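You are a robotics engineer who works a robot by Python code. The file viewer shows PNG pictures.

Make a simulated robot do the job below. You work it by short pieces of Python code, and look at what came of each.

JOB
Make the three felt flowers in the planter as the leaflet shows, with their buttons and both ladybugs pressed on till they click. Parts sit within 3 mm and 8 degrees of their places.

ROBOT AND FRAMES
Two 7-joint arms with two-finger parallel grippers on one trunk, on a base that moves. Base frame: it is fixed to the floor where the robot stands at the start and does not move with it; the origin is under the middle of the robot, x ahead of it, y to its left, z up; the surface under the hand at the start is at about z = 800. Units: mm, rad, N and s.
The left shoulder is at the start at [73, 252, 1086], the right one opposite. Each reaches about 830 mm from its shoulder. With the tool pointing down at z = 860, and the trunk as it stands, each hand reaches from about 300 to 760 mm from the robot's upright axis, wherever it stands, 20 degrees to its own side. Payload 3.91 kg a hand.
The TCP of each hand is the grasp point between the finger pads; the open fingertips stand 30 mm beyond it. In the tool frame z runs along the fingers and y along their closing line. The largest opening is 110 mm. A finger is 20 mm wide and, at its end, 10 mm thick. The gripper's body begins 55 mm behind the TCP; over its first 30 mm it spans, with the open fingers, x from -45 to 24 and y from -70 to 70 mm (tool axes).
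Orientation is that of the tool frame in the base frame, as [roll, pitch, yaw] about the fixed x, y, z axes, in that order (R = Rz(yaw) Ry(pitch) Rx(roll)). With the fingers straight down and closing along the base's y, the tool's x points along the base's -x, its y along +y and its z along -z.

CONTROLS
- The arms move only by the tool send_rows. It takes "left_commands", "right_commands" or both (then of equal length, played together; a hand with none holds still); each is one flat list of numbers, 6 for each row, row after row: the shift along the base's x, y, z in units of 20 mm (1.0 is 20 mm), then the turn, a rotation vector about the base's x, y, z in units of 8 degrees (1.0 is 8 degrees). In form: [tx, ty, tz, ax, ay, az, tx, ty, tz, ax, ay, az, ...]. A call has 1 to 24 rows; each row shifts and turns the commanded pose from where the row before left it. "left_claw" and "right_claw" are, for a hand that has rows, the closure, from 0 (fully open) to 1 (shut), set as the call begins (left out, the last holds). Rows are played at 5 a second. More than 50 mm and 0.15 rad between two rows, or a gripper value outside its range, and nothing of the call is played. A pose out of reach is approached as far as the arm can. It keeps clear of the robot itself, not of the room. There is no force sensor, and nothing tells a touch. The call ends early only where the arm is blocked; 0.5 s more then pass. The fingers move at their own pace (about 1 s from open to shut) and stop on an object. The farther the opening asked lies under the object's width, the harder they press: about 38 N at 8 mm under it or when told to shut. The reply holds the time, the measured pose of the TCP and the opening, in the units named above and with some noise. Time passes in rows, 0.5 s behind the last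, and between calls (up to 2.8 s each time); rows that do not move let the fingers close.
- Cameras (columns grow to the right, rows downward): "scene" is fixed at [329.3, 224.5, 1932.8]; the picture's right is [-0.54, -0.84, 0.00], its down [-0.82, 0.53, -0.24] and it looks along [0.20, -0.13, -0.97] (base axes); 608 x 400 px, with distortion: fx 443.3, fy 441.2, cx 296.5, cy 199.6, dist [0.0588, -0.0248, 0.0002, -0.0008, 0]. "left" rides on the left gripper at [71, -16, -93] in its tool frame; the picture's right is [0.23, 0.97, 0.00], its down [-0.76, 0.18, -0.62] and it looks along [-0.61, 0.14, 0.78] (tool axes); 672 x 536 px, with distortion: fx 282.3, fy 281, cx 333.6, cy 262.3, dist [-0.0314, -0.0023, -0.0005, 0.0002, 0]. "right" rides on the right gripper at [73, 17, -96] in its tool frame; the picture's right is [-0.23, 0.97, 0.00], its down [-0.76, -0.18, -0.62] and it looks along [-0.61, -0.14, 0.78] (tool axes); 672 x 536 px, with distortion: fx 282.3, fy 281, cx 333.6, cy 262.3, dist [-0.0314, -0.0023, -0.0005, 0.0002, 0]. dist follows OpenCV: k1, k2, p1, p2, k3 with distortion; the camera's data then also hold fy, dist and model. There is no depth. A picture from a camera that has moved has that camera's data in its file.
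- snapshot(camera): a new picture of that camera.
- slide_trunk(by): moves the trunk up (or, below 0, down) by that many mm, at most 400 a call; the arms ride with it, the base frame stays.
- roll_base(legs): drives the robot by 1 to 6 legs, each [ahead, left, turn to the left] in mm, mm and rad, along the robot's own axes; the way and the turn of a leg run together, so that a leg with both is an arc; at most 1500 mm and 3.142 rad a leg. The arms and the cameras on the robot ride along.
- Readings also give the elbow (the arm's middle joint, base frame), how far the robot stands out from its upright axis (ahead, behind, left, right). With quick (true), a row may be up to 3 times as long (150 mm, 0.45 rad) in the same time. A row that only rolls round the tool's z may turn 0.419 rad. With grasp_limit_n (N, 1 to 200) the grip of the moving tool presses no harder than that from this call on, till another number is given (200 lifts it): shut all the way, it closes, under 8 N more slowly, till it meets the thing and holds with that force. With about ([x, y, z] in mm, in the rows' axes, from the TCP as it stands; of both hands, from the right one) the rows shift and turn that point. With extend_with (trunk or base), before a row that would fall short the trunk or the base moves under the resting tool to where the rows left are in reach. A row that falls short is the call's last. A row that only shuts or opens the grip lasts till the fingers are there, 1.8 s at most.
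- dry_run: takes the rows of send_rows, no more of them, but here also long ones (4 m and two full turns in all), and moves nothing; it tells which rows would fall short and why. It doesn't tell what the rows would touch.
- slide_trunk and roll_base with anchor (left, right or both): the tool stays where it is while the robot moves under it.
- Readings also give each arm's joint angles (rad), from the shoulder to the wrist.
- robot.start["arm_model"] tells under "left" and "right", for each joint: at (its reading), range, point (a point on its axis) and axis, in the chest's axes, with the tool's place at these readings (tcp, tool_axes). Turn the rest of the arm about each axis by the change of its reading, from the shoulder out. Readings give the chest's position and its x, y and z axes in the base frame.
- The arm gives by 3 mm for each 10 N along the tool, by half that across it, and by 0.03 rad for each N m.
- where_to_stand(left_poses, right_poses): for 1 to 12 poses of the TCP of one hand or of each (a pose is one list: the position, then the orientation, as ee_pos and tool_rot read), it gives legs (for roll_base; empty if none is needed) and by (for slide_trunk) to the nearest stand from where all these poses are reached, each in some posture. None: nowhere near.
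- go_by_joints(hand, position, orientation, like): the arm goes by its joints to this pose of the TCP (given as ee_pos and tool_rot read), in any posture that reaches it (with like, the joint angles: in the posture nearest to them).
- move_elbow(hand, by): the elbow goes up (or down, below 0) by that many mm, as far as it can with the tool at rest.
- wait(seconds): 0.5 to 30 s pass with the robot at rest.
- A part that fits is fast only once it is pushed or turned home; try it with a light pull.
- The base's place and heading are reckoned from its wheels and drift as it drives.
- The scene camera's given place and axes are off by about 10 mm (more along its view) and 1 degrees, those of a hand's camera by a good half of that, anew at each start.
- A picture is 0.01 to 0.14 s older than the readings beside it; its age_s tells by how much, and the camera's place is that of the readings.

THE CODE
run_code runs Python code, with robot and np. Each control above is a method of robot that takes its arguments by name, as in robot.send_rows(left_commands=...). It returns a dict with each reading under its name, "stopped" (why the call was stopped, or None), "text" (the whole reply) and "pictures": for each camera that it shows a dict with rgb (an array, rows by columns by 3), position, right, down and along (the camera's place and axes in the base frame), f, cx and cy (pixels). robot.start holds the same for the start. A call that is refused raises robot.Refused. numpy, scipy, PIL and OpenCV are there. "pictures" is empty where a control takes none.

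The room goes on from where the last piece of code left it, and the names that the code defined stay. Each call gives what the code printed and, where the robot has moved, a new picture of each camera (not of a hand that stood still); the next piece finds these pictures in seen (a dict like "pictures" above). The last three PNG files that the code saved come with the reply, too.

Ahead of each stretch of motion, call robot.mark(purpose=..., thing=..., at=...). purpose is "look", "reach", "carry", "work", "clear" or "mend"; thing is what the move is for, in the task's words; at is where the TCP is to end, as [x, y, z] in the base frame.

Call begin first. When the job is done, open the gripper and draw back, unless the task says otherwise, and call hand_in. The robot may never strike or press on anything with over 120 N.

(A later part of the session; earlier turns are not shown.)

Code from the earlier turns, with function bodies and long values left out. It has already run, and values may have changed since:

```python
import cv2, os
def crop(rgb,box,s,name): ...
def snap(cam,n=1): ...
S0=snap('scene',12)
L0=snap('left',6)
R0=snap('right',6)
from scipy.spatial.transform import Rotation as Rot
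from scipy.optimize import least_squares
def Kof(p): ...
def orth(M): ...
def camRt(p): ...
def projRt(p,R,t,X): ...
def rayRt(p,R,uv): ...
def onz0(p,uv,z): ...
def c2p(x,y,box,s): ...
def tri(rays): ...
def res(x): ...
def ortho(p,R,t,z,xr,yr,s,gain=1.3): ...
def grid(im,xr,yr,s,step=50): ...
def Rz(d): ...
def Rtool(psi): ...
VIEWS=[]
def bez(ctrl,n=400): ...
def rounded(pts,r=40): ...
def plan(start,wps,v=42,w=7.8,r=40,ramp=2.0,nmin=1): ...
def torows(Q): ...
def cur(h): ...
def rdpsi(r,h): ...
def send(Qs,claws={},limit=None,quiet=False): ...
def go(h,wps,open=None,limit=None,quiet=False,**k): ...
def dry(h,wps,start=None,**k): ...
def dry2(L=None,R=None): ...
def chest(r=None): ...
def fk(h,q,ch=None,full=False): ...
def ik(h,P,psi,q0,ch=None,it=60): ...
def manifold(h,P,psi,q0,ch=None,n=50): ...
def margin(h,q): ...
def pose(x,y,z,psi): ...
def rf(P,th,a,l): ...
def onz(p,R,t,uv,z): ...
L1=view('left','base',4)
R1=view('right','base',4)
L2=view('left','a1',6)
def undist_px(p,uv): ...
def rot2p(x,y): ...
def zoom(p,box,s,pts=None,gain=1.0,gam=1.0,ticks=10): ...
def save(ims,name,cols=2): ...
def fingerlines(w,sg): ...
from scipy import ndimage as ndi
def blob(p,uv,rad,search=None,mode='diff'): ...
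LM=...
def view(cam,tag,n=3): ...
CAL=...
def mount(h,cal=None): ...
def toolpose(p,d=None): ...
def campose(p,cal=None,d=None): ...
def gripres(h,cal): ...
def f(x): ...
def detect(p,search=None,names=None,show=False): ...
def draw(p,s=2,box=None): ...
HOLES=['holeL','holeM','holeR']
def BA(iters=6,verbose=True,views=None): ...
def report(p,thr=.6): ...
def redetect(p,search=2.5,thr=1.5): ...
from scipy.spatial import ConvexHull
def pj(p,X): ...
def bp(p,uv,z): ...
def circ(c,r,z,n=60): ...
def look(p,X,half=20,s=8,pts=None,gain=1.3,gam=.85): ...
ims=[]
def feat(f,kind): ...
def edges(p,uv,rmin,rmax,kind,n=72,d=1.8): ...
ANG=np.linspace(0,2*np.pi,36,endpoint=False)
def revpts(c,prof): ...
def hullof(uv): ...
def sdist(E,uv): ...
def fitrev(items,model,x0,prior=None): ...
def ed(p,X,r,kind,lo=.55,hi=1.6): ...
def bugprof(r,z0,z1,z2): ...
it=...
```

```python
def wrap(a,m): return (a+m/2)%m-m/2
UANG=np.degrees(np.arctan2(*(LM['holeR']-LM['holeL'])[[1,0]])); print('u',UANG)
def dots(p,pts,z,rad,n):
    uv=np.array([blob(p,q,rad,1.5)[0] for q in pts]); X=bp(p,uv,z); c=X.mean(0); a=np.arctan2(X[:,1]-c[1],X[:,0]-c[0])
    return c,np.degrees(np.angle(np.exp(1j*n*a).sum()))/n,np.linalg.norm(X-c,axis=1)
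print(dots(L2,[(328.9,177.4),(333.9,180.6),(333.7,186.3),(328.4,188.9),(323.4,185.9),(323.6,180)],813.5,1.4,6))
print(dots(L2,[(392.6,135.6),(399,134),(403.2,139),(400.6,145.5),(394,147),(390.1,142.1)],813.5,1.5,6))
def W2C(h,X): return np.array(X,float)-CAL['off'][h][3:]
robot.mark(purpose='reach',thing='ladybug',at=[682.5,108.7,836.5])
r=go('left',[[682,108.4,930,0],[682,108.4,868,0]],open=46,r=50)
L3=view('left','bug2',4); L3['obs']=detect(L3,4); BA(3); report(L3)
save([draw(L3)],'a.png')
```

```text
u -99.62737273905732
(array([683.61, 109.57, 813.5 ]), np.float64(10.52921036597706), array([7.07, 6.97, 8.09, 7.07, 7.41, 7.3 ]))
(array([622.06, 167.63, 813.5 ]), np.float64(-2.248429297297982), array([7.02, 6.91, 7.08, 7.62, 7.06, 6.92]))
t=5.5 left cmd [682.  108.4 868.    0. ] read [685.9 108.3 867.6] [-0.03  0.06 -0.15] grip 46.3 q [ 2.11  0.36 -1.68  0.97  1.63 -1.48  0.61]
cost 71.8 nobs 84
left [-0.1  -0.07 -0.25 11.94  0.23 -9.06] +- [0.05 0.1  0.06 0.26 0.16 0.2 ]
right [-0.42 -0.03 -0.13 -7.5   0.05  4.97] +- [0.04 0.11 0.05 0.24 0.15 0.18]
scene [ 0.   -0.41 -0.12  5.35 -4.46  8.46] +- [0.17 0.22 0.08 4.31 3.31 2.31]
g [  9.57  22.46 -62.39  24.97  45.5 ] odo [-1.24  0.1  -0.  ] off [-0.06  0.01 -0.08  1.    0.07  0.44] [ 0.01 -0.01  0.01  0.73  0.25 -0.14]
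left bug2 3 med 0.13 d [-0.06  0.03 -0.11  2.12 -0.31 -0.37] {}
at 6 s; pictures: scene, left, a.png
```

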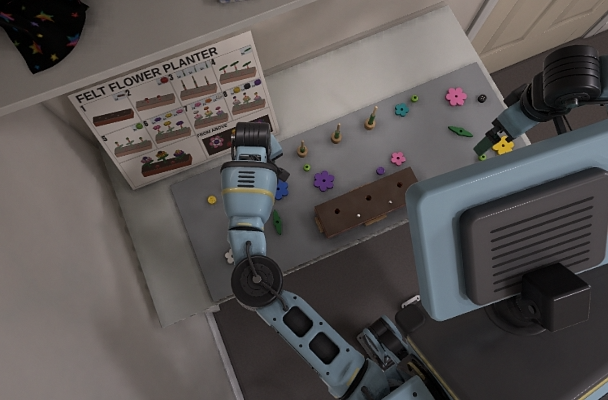

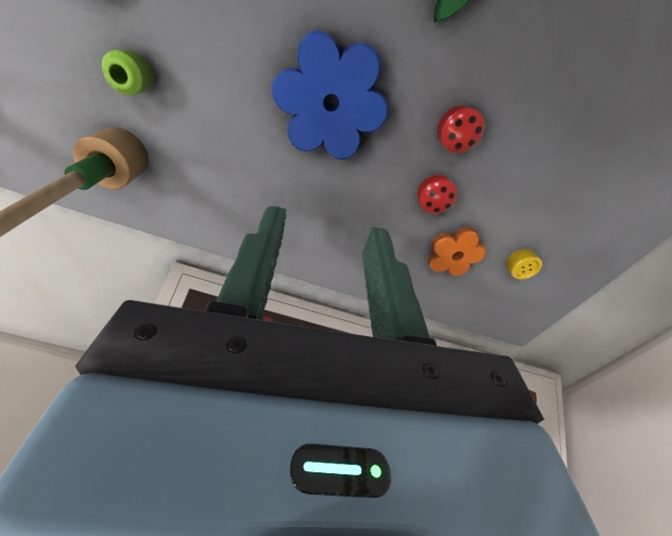

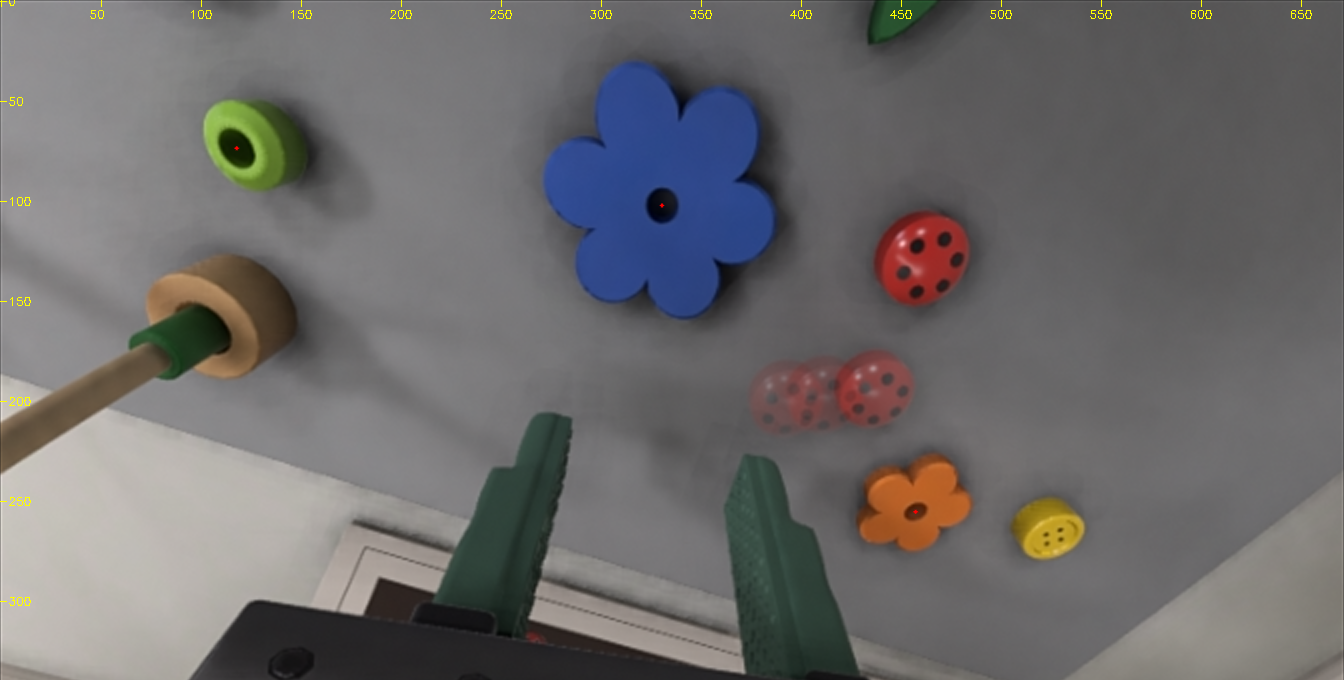

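```python
a=snap('left',1); b=snap('left',1); print(np.abs(cv2.GaussianBlur(a['f32']-b['f32'],(0,0),1.5)).max())
VIEWS[:]=[p for p in VIEWS if p is not L3]
L3=view('left','bug2',4); L3['obs']=detect(L3,4); BA(3); report(L3)
print(r['pictures']['left']['position'],L3['position'], fk('left',r['left_joint angles'])[0], r['chest position'])
S2=snap('scene',4)
save([zoom(L3,(400,90,560,300),5),zoom(r['pictures']['left'],(290,90,500,300),5)],'a.png')
print(bp(L3,[(437,194),(461,129)],811))
```

```text
16.060607806682857
cost 71.9 nobs 84
left [-0.1  -0.07 -0.25 11.94  0.23 -9.06] +- [0.05 0.1  0.06 0.26 0.16 0.2 ]
right [-0.42 -0.03 -0.13 -7.5   0.05  4.97] +- [0.04 0.11 0.05 0.24 0.15 0.18]
scene [ 0.   -0.4  -0.12  5.37 -4.45  8.44] +- [0.17 0.22 0.08 4.31 3.31 2.31]
g [  9.57  22.46 -62.39  24.97  45.5 ] odo [-1.24  0.1  -0.  ] off [-0.06  0.01 -0.08  1.    0.07  0.44] [ 0.01 -0.02  0.01  0.73  0.25 -0.14]
left bug2 3 med 0.14 d [-0.06  0.03 -0.11  2.12 -0.31 -0.37] {}
Traceback (most recent call last):
  File "code22", line 5, in <module>
    print(r['pictures']['left']['position'],L3['position'], fk('left',r['left_joint angles'])[0], r['chest position'])
          ~~~~~~~~~~~~~^^^^^^^^
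KeyError: 'left'
at 6 s; pictures: none, as the robot has not moved
```

```python
print(r['pictures'].keys(), L3['position'], fk('left',r['left_joint angles'])[0], r['chest position'])
D=np.abs(cv2.GaussianBlur(a['f32']-b['f32'],(0,0),1.5)).max(2); print(np.unravel_index(D.argmax(),D.shape), a['f32'].mean(), b['f32'].mean())
S2=snap('scene',4)
save([zoom(L3,(400,90,560,300),5),zoom(S2,(190,150,320,260),7)],'a.png')
print(bp(L3,[(437,194),(461,129)],811))
```

```text
dict_keys([]) [613.1  92.4 959.8] [685.41 108.24 867.16] [78.0, -79.5, 1096.0]
(np.int64(240), np.int64(27)) 96.52407049573561 104.8725059597844
[[658.21 170.69 811.  ]
 [621.02 166.54 811.  ]]
at 6 s; pictures: a.png
```

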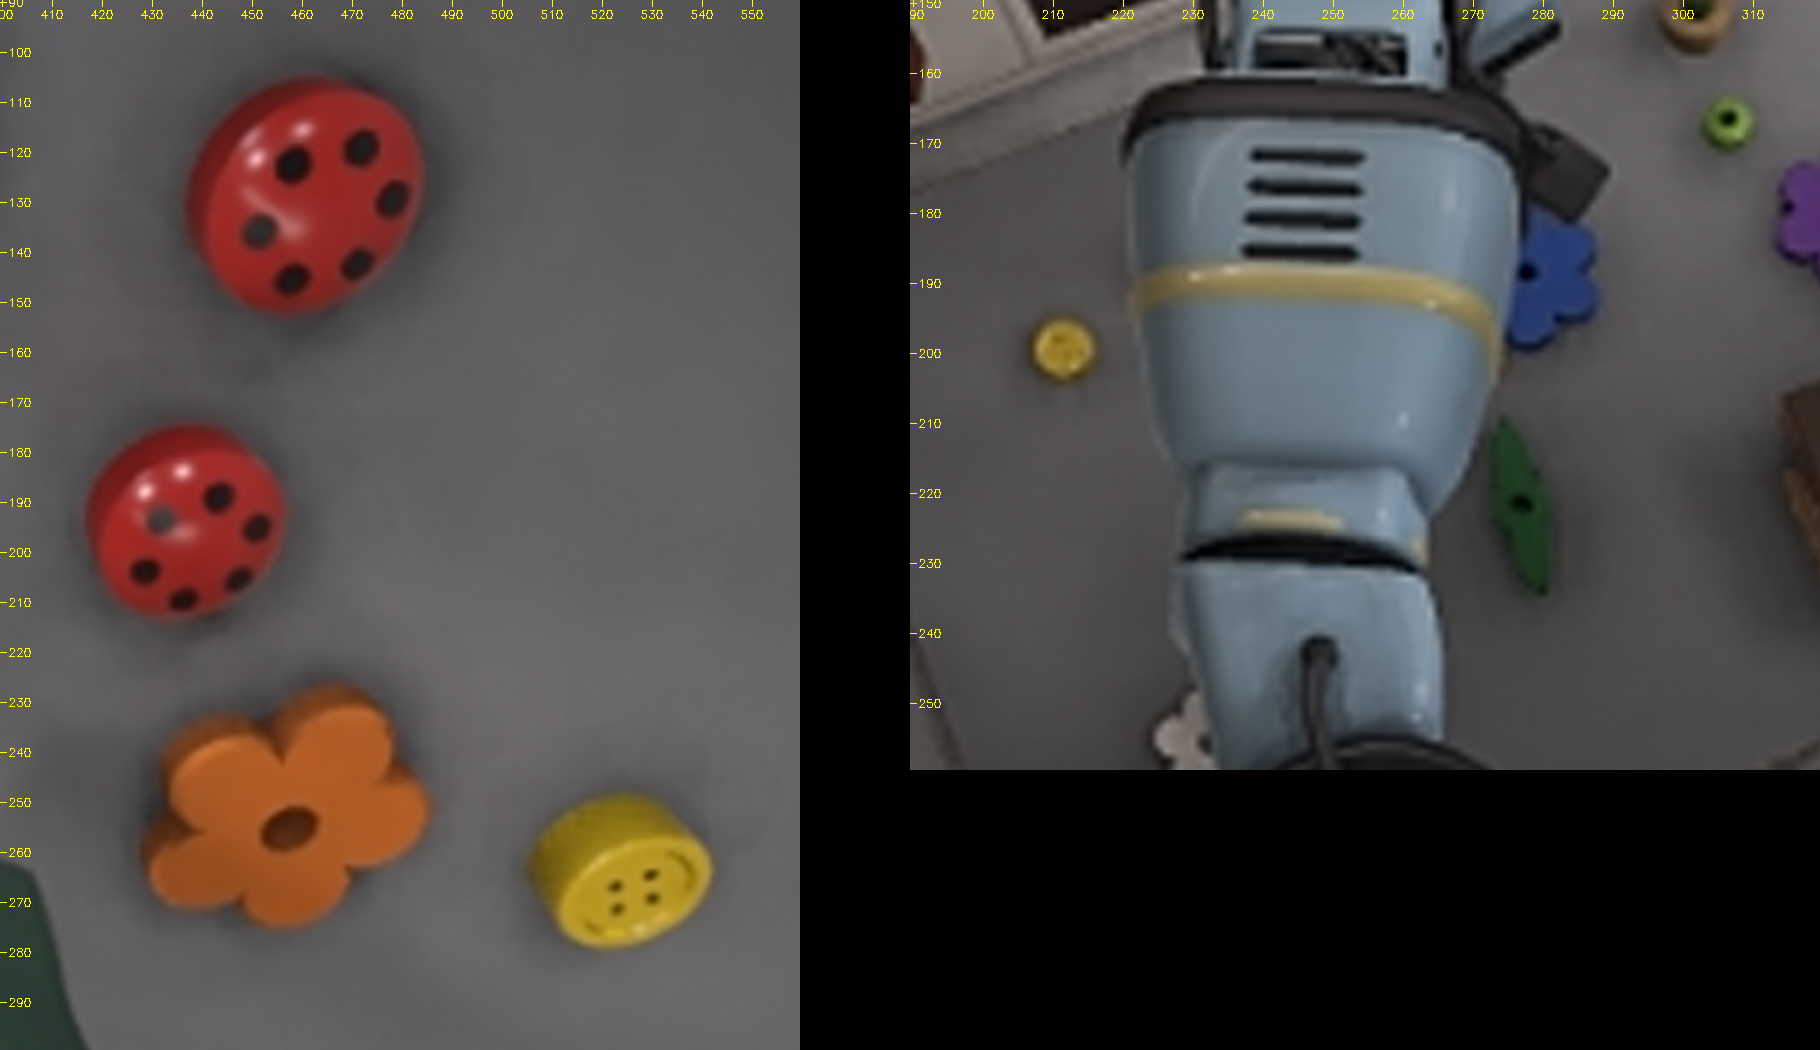

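```python
d1=dots(L3,[(458.2,122.3),(472,119),(478.2,129.3),(471,142.4),(458,145.3),(451.5,135.8)],813.5,2.8,6)
d2=dots(L3,[(431.7,193.6),(443.3,188.9),(451,195.1),(447.4,205.6),(436.3,209.4),(428.6,203.9)],813.5,2.4,6)
print(d1,d2)
for z in (812,813,814,815,816):
    print(z,dots(L3,[(458.2,122.3),(472,119),(478.2,129.3),(471,142.4),(458,145.3),(451.5,135.8)],z,2.8,6)[0],dots(L2,[(392.6,135.6),(399,134),(403.2,139),(400.6,145.5),(394,147),(390.1,142.1)],z,1.5,6)[0])
it=[ed(p,[621,166,810],11.5,'red') for p in ([L2,L3,L1,R1])]
xb,e=fitrev(it,lambda x:revpts(x,bugprof(*x[2:])),[621,166,11.5,805,811,817]); print(xb,e)
it=[ed(p,[694,258,810],11.5,'yellow') for p in ([L2,L3,R0,L1])]
xy,e=fitrev(it,lambda x:revpts(x,[(x[2],x[3]),(x[2],x[4])]),[694,258,11,805,816]);print(xy,e)
it=[ed(L3,[658,170.7,810],11.5,'red')]
x2,e=fitrev(it,lambda x:revpts(x,bugprof(*xb[2:])),[658,170]); print(x2,e)
G=(0,255,0)
save([look(L3,[621,166,810],30,9,[(pj(L3,circ(xb,r_,z_)),G,1) for r_,z_ in bugprof(*xb[2:])[:2]]),
look(L3,[658,171,810],30,9,[(pj(L3,circ(x2,r_,z_)),G,1) for r_,z_ in bugprof(*xb[2:])[:2]]),
look(L3,[694,258,810],30,9,[(pj(L3,circ(xy,xy[2],z_)),(255,0,0),1) for z_ in xy[3:5]]),
look(L3,LM['beadL']-[0,0,7],30,9,[(pj(L3,circ(LM['beadL'],9,z_)),(255,0,0),1) for z_ in (805,820.3)]),
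look(L3,LM['orange'],30,9,[(pj(L3,circ(LM['orange'],19.5,z_)),(255,0,0),1) for z_ in (805,813)]),
zoom(L3,(40,110,175,215),4)],'a.png',3)
```

```text
(array([621.91, 168.23, 813.5 ]), np.float64(-2.2599678763690294), array([6.86, 6.84, 6.83, 6.93, 6.86, 6.86])) (array([660.41, 172.83, 813.5 ]), np.float64(8.465997680597038), array([6.99, 6.94, 6.83, 7.33, 6.9 , 6.85]))
812 [622.11 168.96 812.  ] [622.54 167.94 812.  ]
813 [621.98 168.48 813.  ] [622.33 167.67 813.  ]
814 [621.84 167.99 814.  ] [622.12 167.4  814.  ]
815 [621.71 167.51 815.  ] [621.9  167.13 815.  ]
816 [621.58 167.02 816.  ] [621.69 166.86 816.  ]
[621.37 166.32  10.93 806.31 813.47 814.32] 0.2737581578008701
[693.59 257.34  10.   806.19 816.52] 0.12711100953194432
[658.83 170.71] 0.2895690054969364
at 6 s; pictures: a.png
```

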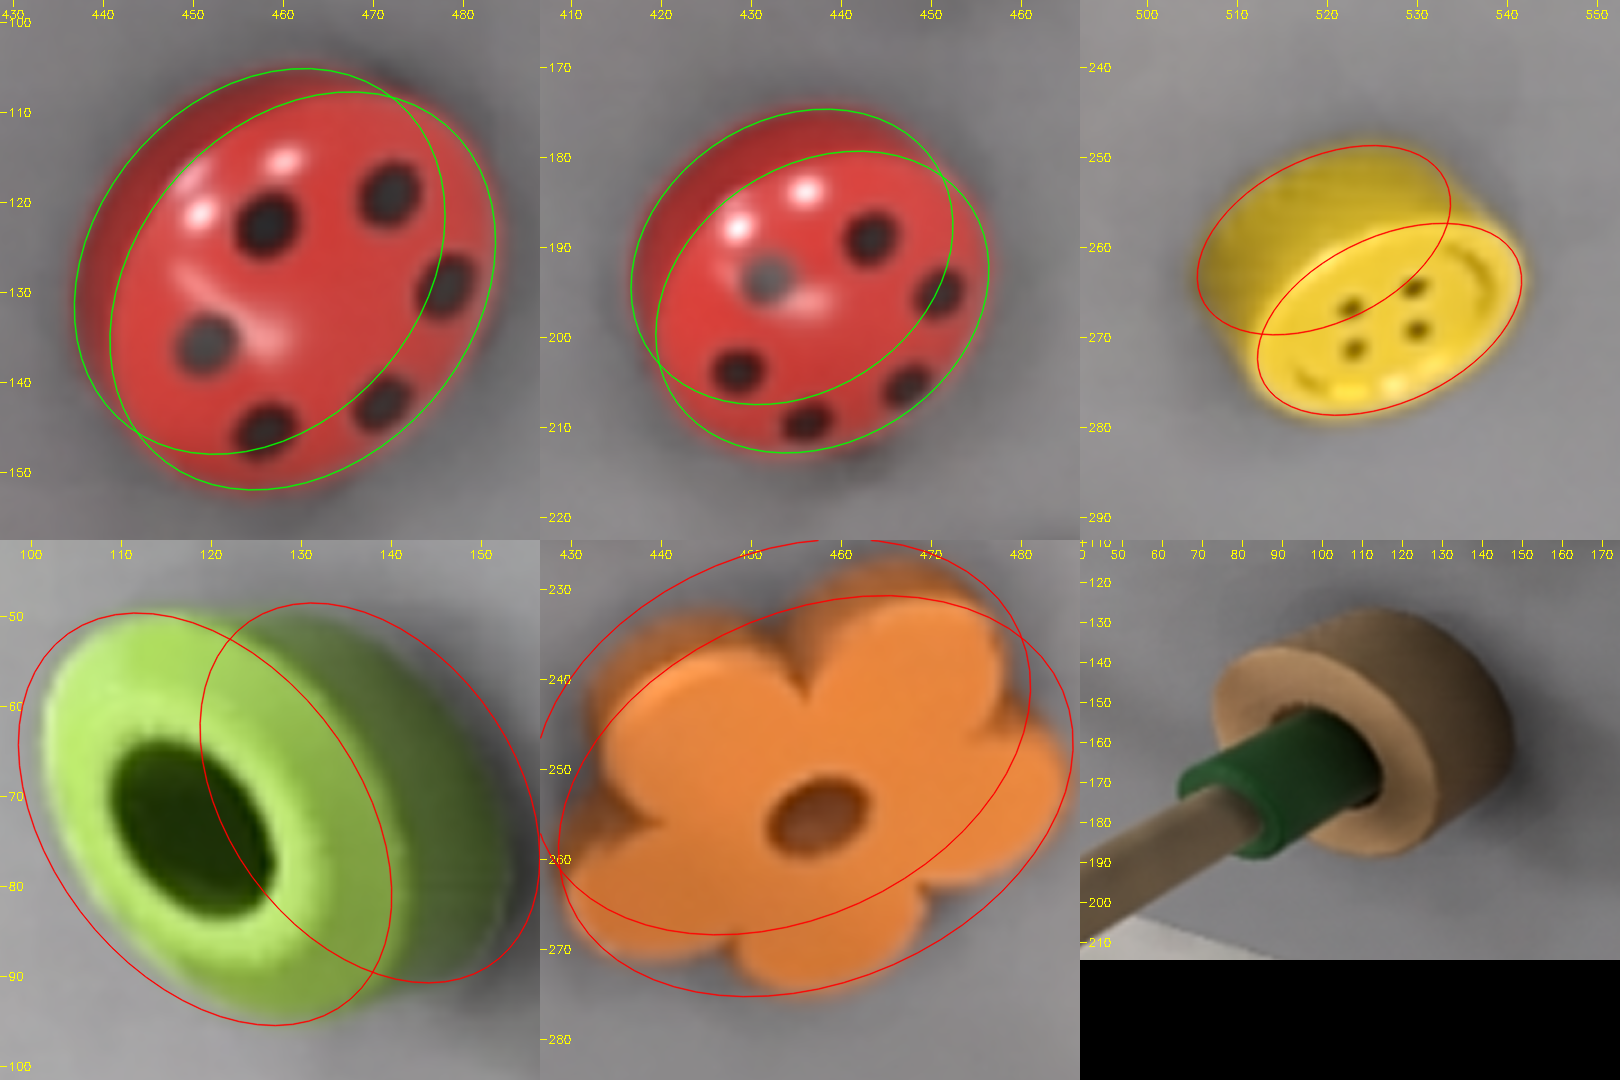

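```python
MAT=806.0
robot.mark(purpose='reach',thing='ladybug',at=[658.8,170.7,837.3])
r=go('left',[[657,171,866,0],[657,171,837.7,0]],v=22,r=18)
L4=view('left','bug2g',2); L4['obs']=detect(L4,4); BA(3,False); report(L4)
def totool(p,X):
    Rt,tt=toolpose(p); return (np.array(X)-tt)@Rt
print(toolpose(L4)[1])
it=[ed(L4,[658.8,170.7,810],11,'red')]
x2,e=fitrev(it,lambda x:revpts(x,bugprof(11,806,812,818.5)),[658,170]); print(x2,e,totool(L4,[*x2,806]))
save([draw(L4)],'a.png')
```

```text
t=7.5 left cmd [657.  171.  837.7   0. ] read [659.6 171.8 838. ] [-0.03 -0.06 -0.03] grip 45.8 q [ 2.09  0.55 -1.74  1.17  1.63 -1.41  0.61]
left bug2g 2 med 0.93 d [ 0.   -0.07 -0.13  1.72  0.42  0.21] {'orange': [1.1, -0.9]}
[658.72 171.42 837.91]
[657.   176.25] 0.33080654289827294 [ 1.76  4.83 31.91]
at 8 s; pictures: scene, left, a.png
```

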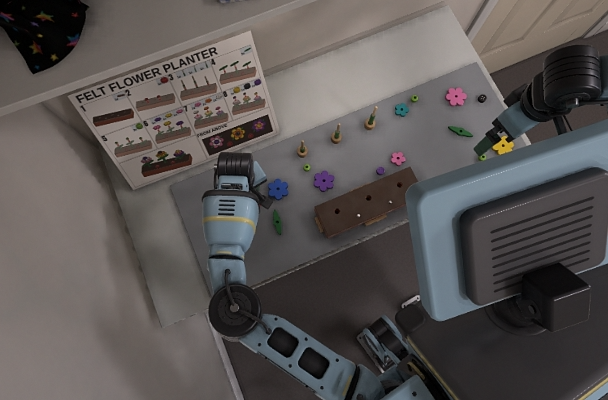

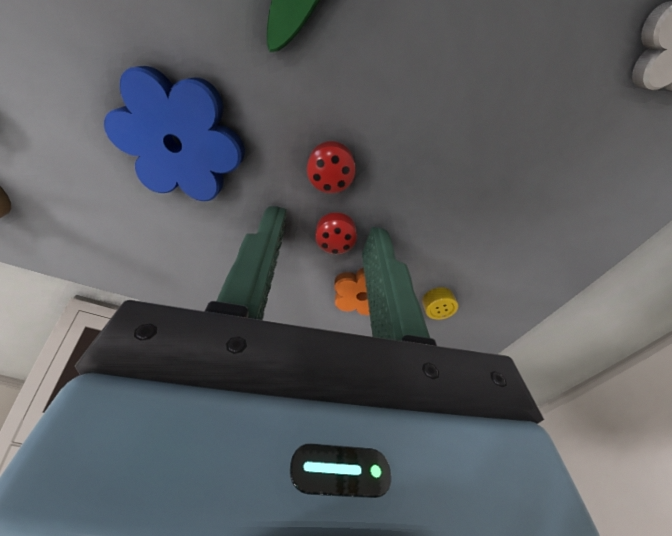

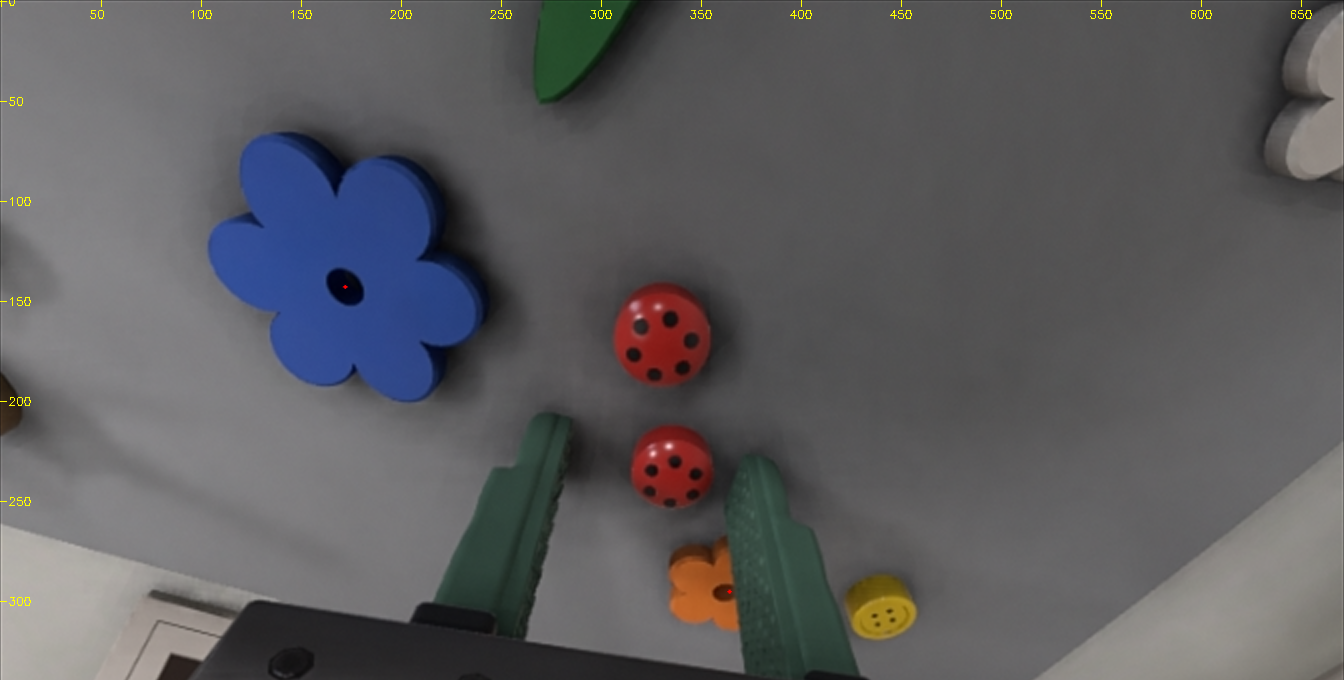

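```python
L4['obs'].pop('orange',None); BA(3,False); report(L4)
def bugdots(p,X,rr=6.9):
    """X: rough centre of the dot ring -> pixel centres of the six dots"""
    R,t=campose(p); k=p['f']/((np.array(X)-t)@R)[2]; best=None
    Gs=ndi.gaussian_filter(p['f32'][...,0],k*.7)
    for dx in np.arange(-4,4.1,.5):
        for dy in np.arange(-4,4.1,.5):
            for a0 in np.arange(0,60,5):
                a=np.radians(a0+60*np.arange(6)); uv=projRt(p,R,t,np.c_[X[0]+dx+rr*np.cos(a),X[1]+dy+rr*np.sin(a),np.full(6,X[2])])
                s=ndi.map_coordinates(Gs,[uv[:,1],uv[:,0]],order=1); c=projRt(p,R,t,np.c_[X[0]+dx+rr*np.cos(a+.52),X[1]+dy+rr*np.sin(a+.52),np.full(6,X[2])])
                s=np.sort(ndi.map_coordinates(Gs,[c[:,1],c[:,0]],order=1)-s)[:5].sum()
                if best is None or s>best[0]: best=(s,uv)
    return dots(p,best[1],X[2],k*1.55,6)
for p in (L2,L3,L4): print(bugdots(p,[621.4,166.3,817.3]))
print(bugdots(L4,[657,176.3,817.3]))
```

```text
left bug2g 1 med 0.04 d [-0.03 -0.04 -0.06  1.52  0.6   0.21] {}
(array([621.71, 166.45, 817.3 ]), np.float64(-2.246284071289162), array([7.42, 6.99, 6.84, 6.94, 6.82, 7.07]))
(array([621.68, 166.37, 817.3 ]), np.float64(-2.2244662329855784), array([6.69, 6.93, 6.68, 6.69, 6.74, 6.72]))
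(array([621.66, 165.86, 817.3 ]), np.float64(-2.4298592124498417), array([6.67, 6.68, 6.62, 6.64, 6.58, 6.62]))
(array([656.8 , 176.86, 817.3 ]), np.float64(7.891013993870973), array([7.03, 7.35, 6.7 , 6.79, 6.92, 6.81]))
at 8 s; pictures: none, as the robot has not moved
```

```python
def hold(h,n=1): return np.repeat(cur(h)[None],n+1,0)
robot.mark(purpose='reach',thing='ladybug',at=[657,176.3,837.3])
c=cur('left'); Q=np.array([c,c+[-1.7,4.9,-.6,0],c+[-1.7,4.9,-.6,0],c+[-1.7,4.9,-.6,0],c+[-1.7,4.9,-.6,0]])
r=send({'left':Q},{'left':0})
L5=view('left','bug2held',2); L5['obs']=detect(L5,4,names=['blue']); BA(3,False); report(L5)
it=[ed(L5,[657,176.3,810],11,'red')]
print(bugdots(L5,[657,176.3,817.3]),bugdots(L5,[621.4,166.3,817.3]),toolpose(L5)[1])
save([zoom(L5,(260,130,400,300),6)],'a.png')
```

```text
t=8.4 left cmd [655.3 175.9 837.1   0. ] read [656.5 176.1 839.2] [-0.15 -0.23 -0.09] grip 19.7 q [ 2.09  0.57 -1.74  1.19  1.63 -1.4   0.61]
left bug2held 1 med 0.12 d [-0.14 -0.16 -0.09  0.9  -0.36  1.24] {}
(array([655.55, 175.68, 817.3 ]), np.float64(8.43443045305816), array([6.65, 7.1 , 6.68, 6.58, 6.81, 6.67])) (array([621.83, 166.36, 817.3 ]), np.float64(-2.387399047991578), array([6.69, 6.61, 6.65, 6.63, 6.63, 6.77])) [656.2  175.54 838.34]
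at 8 s; pictures: scene, left, a.png
```

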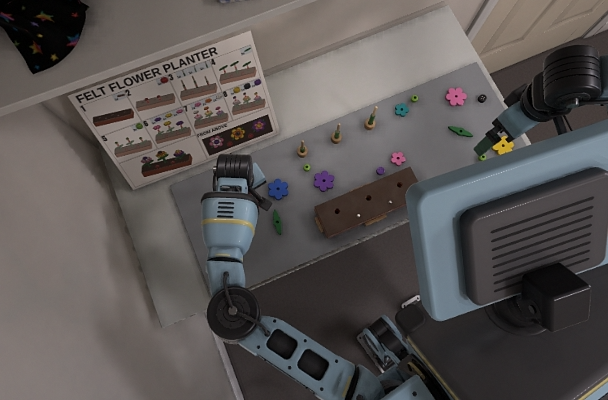

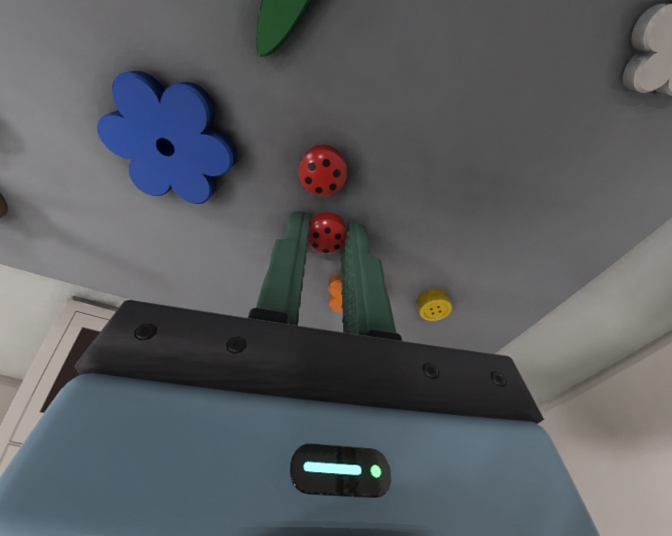

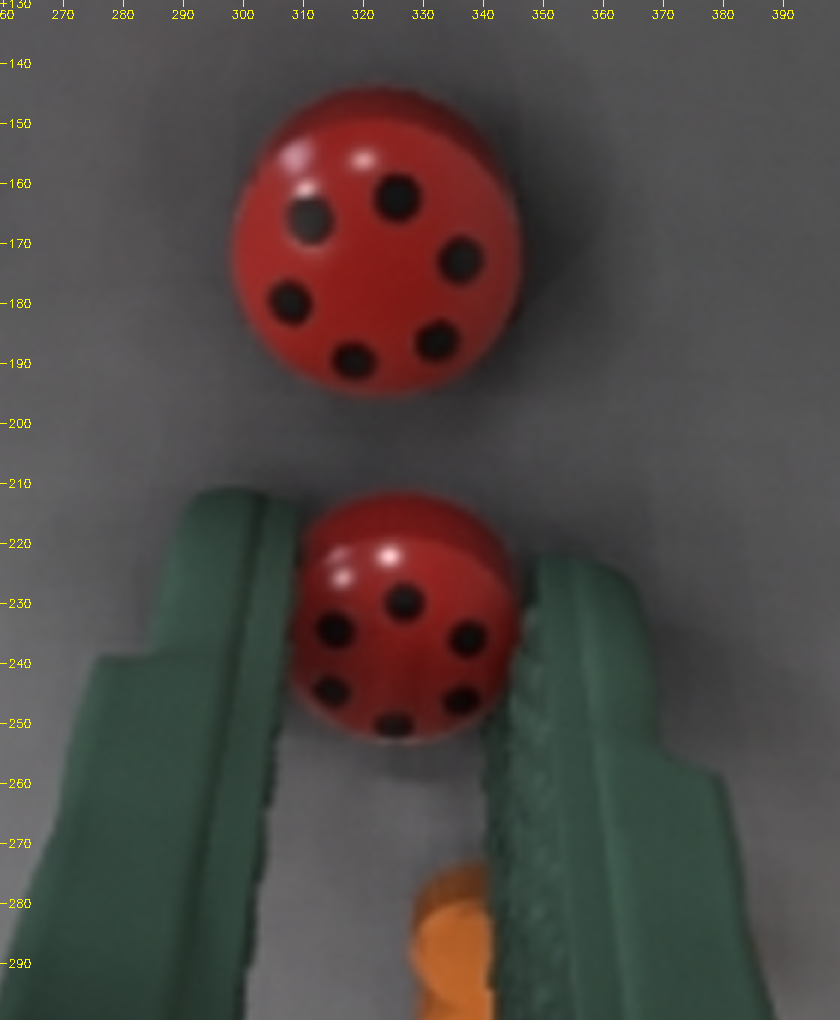

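```python
robot.mark(purpose='carry',thing='ladybug',at=[431.5,-118.6,876])
r=go('left',[[655.3,175.9,925,0],[431,-118.6,940,12],[431,-118.6,912,12]],r=[60,25])
L6=view('left','studR',4); L6['obs']=detect(L6,4); BA(3,False); report(L6)
save([draw(L6),zoom(L6,(260,150,400,270),6)],'a.png',1)
```

```text
t=11.5 left cmd [ 431.  -118.6  912.    12. ] read [ 433.1 -118.6  912.2] [ 0.15  0.   12.01] grip 19.7 q [ 2.27  0.14 -1.68  1.79  1.71 -1.46  1.85]
left studR 5 med 0.17 d [ 0.05  0.03 -0.03  1.82 -0.15  0.46] {}
at 11 s; pictures: scene, left, a.png
```

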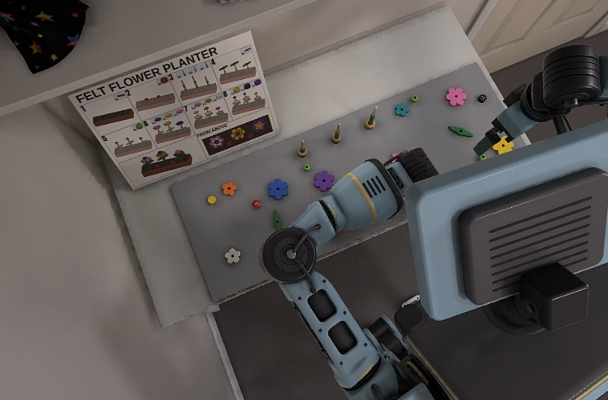

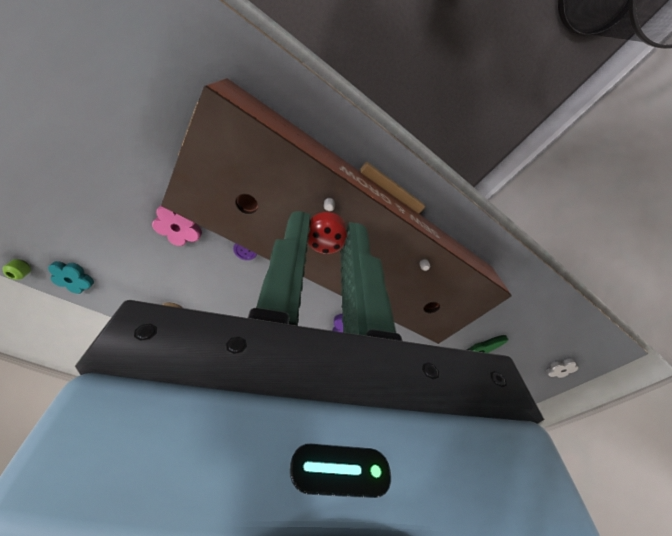

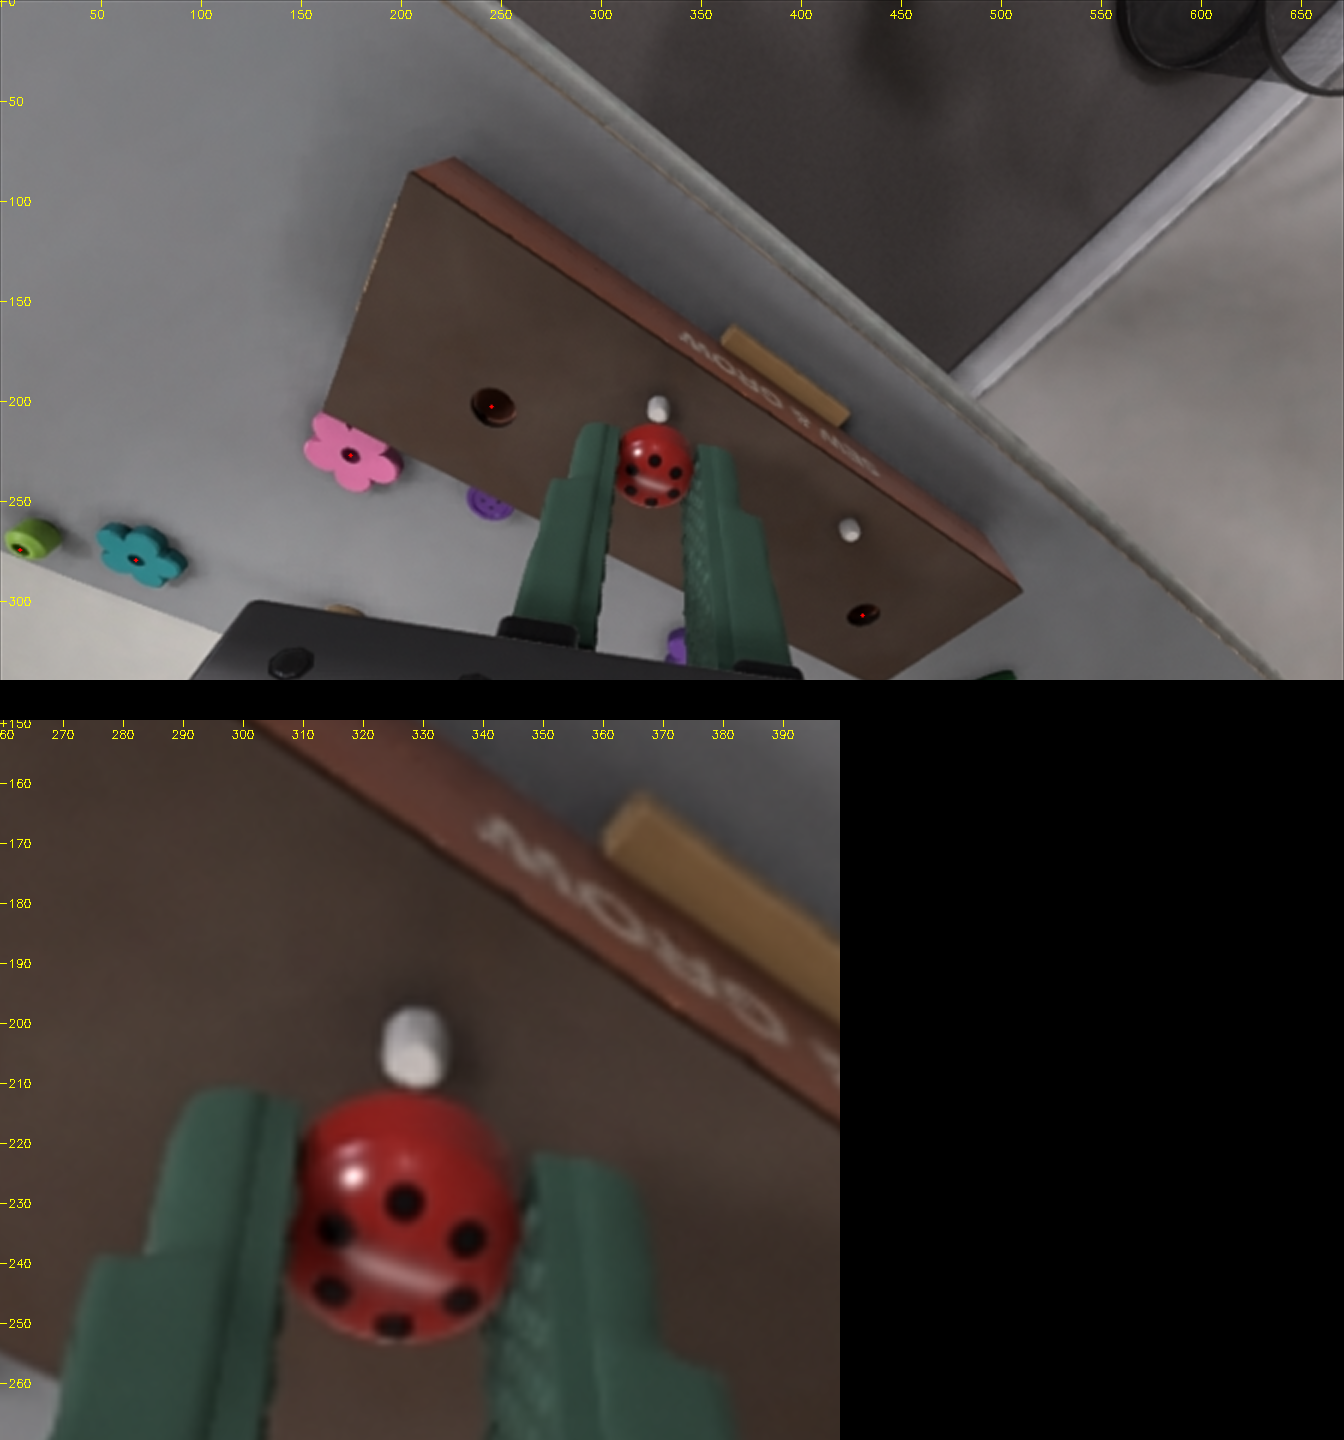

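```python
print({k:LM[k] for k in HOLES})
PT=np.mean([LM[k][2] for k in HOLES])
ST={}
for nm,X in (('studL',[446.5,-31.5,848]),('studR',[432,-118.5,848])):
    it=[ed(p,X,4.0,'bright') for p in ([L0,L1,R0,R1,L6,L6,L6])]
    x,e=fitrev(it,lambda x:revpts(x,[(x[2],PT),(x[2],x[3]-.8),(x[2]-.8,x[3])]),[X[0],X[1],3.3,851]); print(nm,x,e); ST[nm]=x
    print(' L6 only',fitrev(it[-1:],lambda y:revpts(y,[(x[2],PT),(x[2],x[3]-.8),(x[2]-.8,x[3])]),X[:2]))
ub=(LM['holeR']-LM['holeL']); ub/=np.linalg.norm(ub); vb=np.array([-ub[1],ub[0],0])
for nm in ST: print(nm,(np.r_[ST[nm][:2],PT]-LM['holeM'])@ub,(np.r_[ST[nm][:2],PT]-LM['holeM'])@vb)
inh=totool(L5,[655.55,175.68,806]); print('in hand',inh)
Rt,tt=toolpose(L6); Xb=tt+Rt@inh; print(Xb, bugdots(L6,Xb+[0,0,11.3]))
R_=(255,0,0)
save([look(L6,[*ST[n][:2],848],14,16,[(pj(L6,circ(ST[n],ST[n][2],PT)),R_,1),(pj(L6,circ(ST[n],ST[n][2]-.8,ST[n][3])),R_,1)]) for n in ST]+[look(L6,LM['holeR'],14,16,[(pj(L6,circ(LM['holeR'],7,PT)),R_,1)]),look(L6,Xb+[0,0,5],28,8,[(pj(L6,circ(Xb,11,Xb[2]+z)),G,1) for z in (0,6)])],'a.png',2)
```

```text
{'holeL': array([486.07,   6.6 , 845.37]), 'holeM': array([471.22, -80.44, 845.  ]), 'holeR': array([ 456.45, -167.11,  845.05])}
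studL [447.09 -30.81   3.13 852.21] 0.2383359378810752
 L6 only (array([447.21, -30.49]), np.float64(0.23557566620056036))
studR [ 432.26 -117.96    3.02  852.59] 0.17923129172396557
 L6 only (array([ 432.3 , -117.92]), np.float64(0.16454802061764262))
studL -44.87409917786145 -32.12918299152431
studR 43.52745944334017 -32.093900964082096
in hand [ 0.75  0.24 32.28]
[ 432.02 -118.65  880.18] (array([ 432.09, -118.78,  891.48]), np.float64(20.430763793792533), array([7.16, 6.85, 6.76, 6.65, 6.98, 6.53]))
at 11 s; pictures: a.png
```

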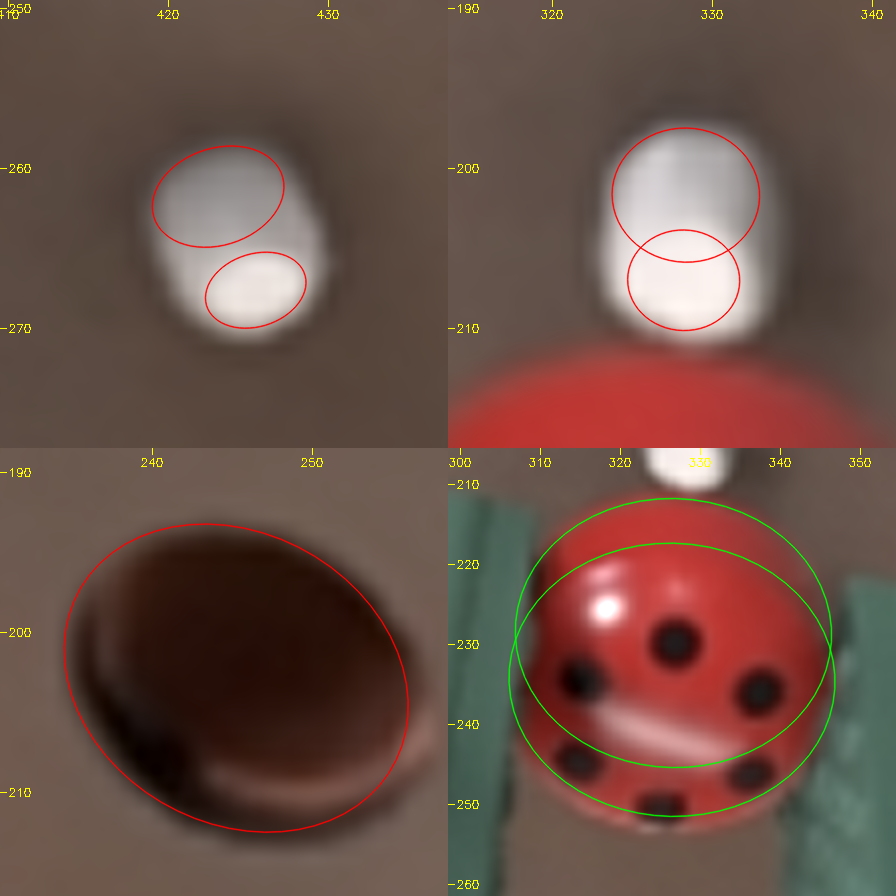

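```python
c=cur('left'); tgt=c+[.25,1.0,0,0]
Q1=plan(c,[[tgt[0],tgt[1],898,12],[tgt[0],tgt[1],887,12]],v=10,r=5,ramp=1)
Q=np.vstack([Q1,[[tgt[0],tgt[1],z,12] for z in (884,881.5,879,876.9)]])
r=send({'left':Q})
def pnp(p,names=None,extra=None,search=5,thr=1.2,dz=None):
    """refine this view's tool pose from the known landmarks and the readings"""
    h=p['cam']; rd=p['read']; Rr=Rot.from_euler('xyz',rd[h+'_tool_rot']).as_matrix()
    p['d']=np.r_[Rot.from_matrix(Rr@Rtool(p['cmd'][3]).T).as_rotvec(),np.array(rd[h+'_ee_pos'])-p['cmd'][:3]]
    ob=detect(p,search,names)
    def f(d):
        R,t=campose(p,None,d); Rt,tt=toolpose(p,d); ks=list(ob)
        e=(projRt(p,R,t,np.array([LM[k] for k in ks]))-np.array([ob[k] for k in ks])).ravel()/.3 if ks else []
        return np.r_[e,(tt-rd[h+'_ee_pos'])/.9,Rot.from_matrix(Rt@Rr.T).as_rotvec()/.002]
    for it in range(2):
        p['d']=least_squares(f,p['d'],loss='soft_l1',f_scale=1.5,x_scale=[.002]*3+[1]*3).x
        ob={k:uv for k,uv in ob.items() if np.linalg.norm(uv-pj(p,LM[k])[0])<thr}
    p['obs']=ob; report(p); return p
L7=pnp(view('left','on',2)); L7['wc']=.02
print(toolpose(L7)[1]); save([draw(L7),zoom(L7,(260,150,400,270),6)],'a.png',1)
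```

```text
t=13.3 left cmd [ 431.25 -117.6   876.9    12.  ] read [ 433.9 -116.7  879. ] [ 0.15  0.   12.01] grip 19.7 q [ 2.22  0.13 -1.72  1.8   1.64 -1.42  1.86]
left on 3 med 0.21 d [ 0.05  0.   -0.06  1.51 -0.05  2.52] {}
[ 432.76 -117.65  879.42]
at 13 s; pictures: scene, left, a.png
```

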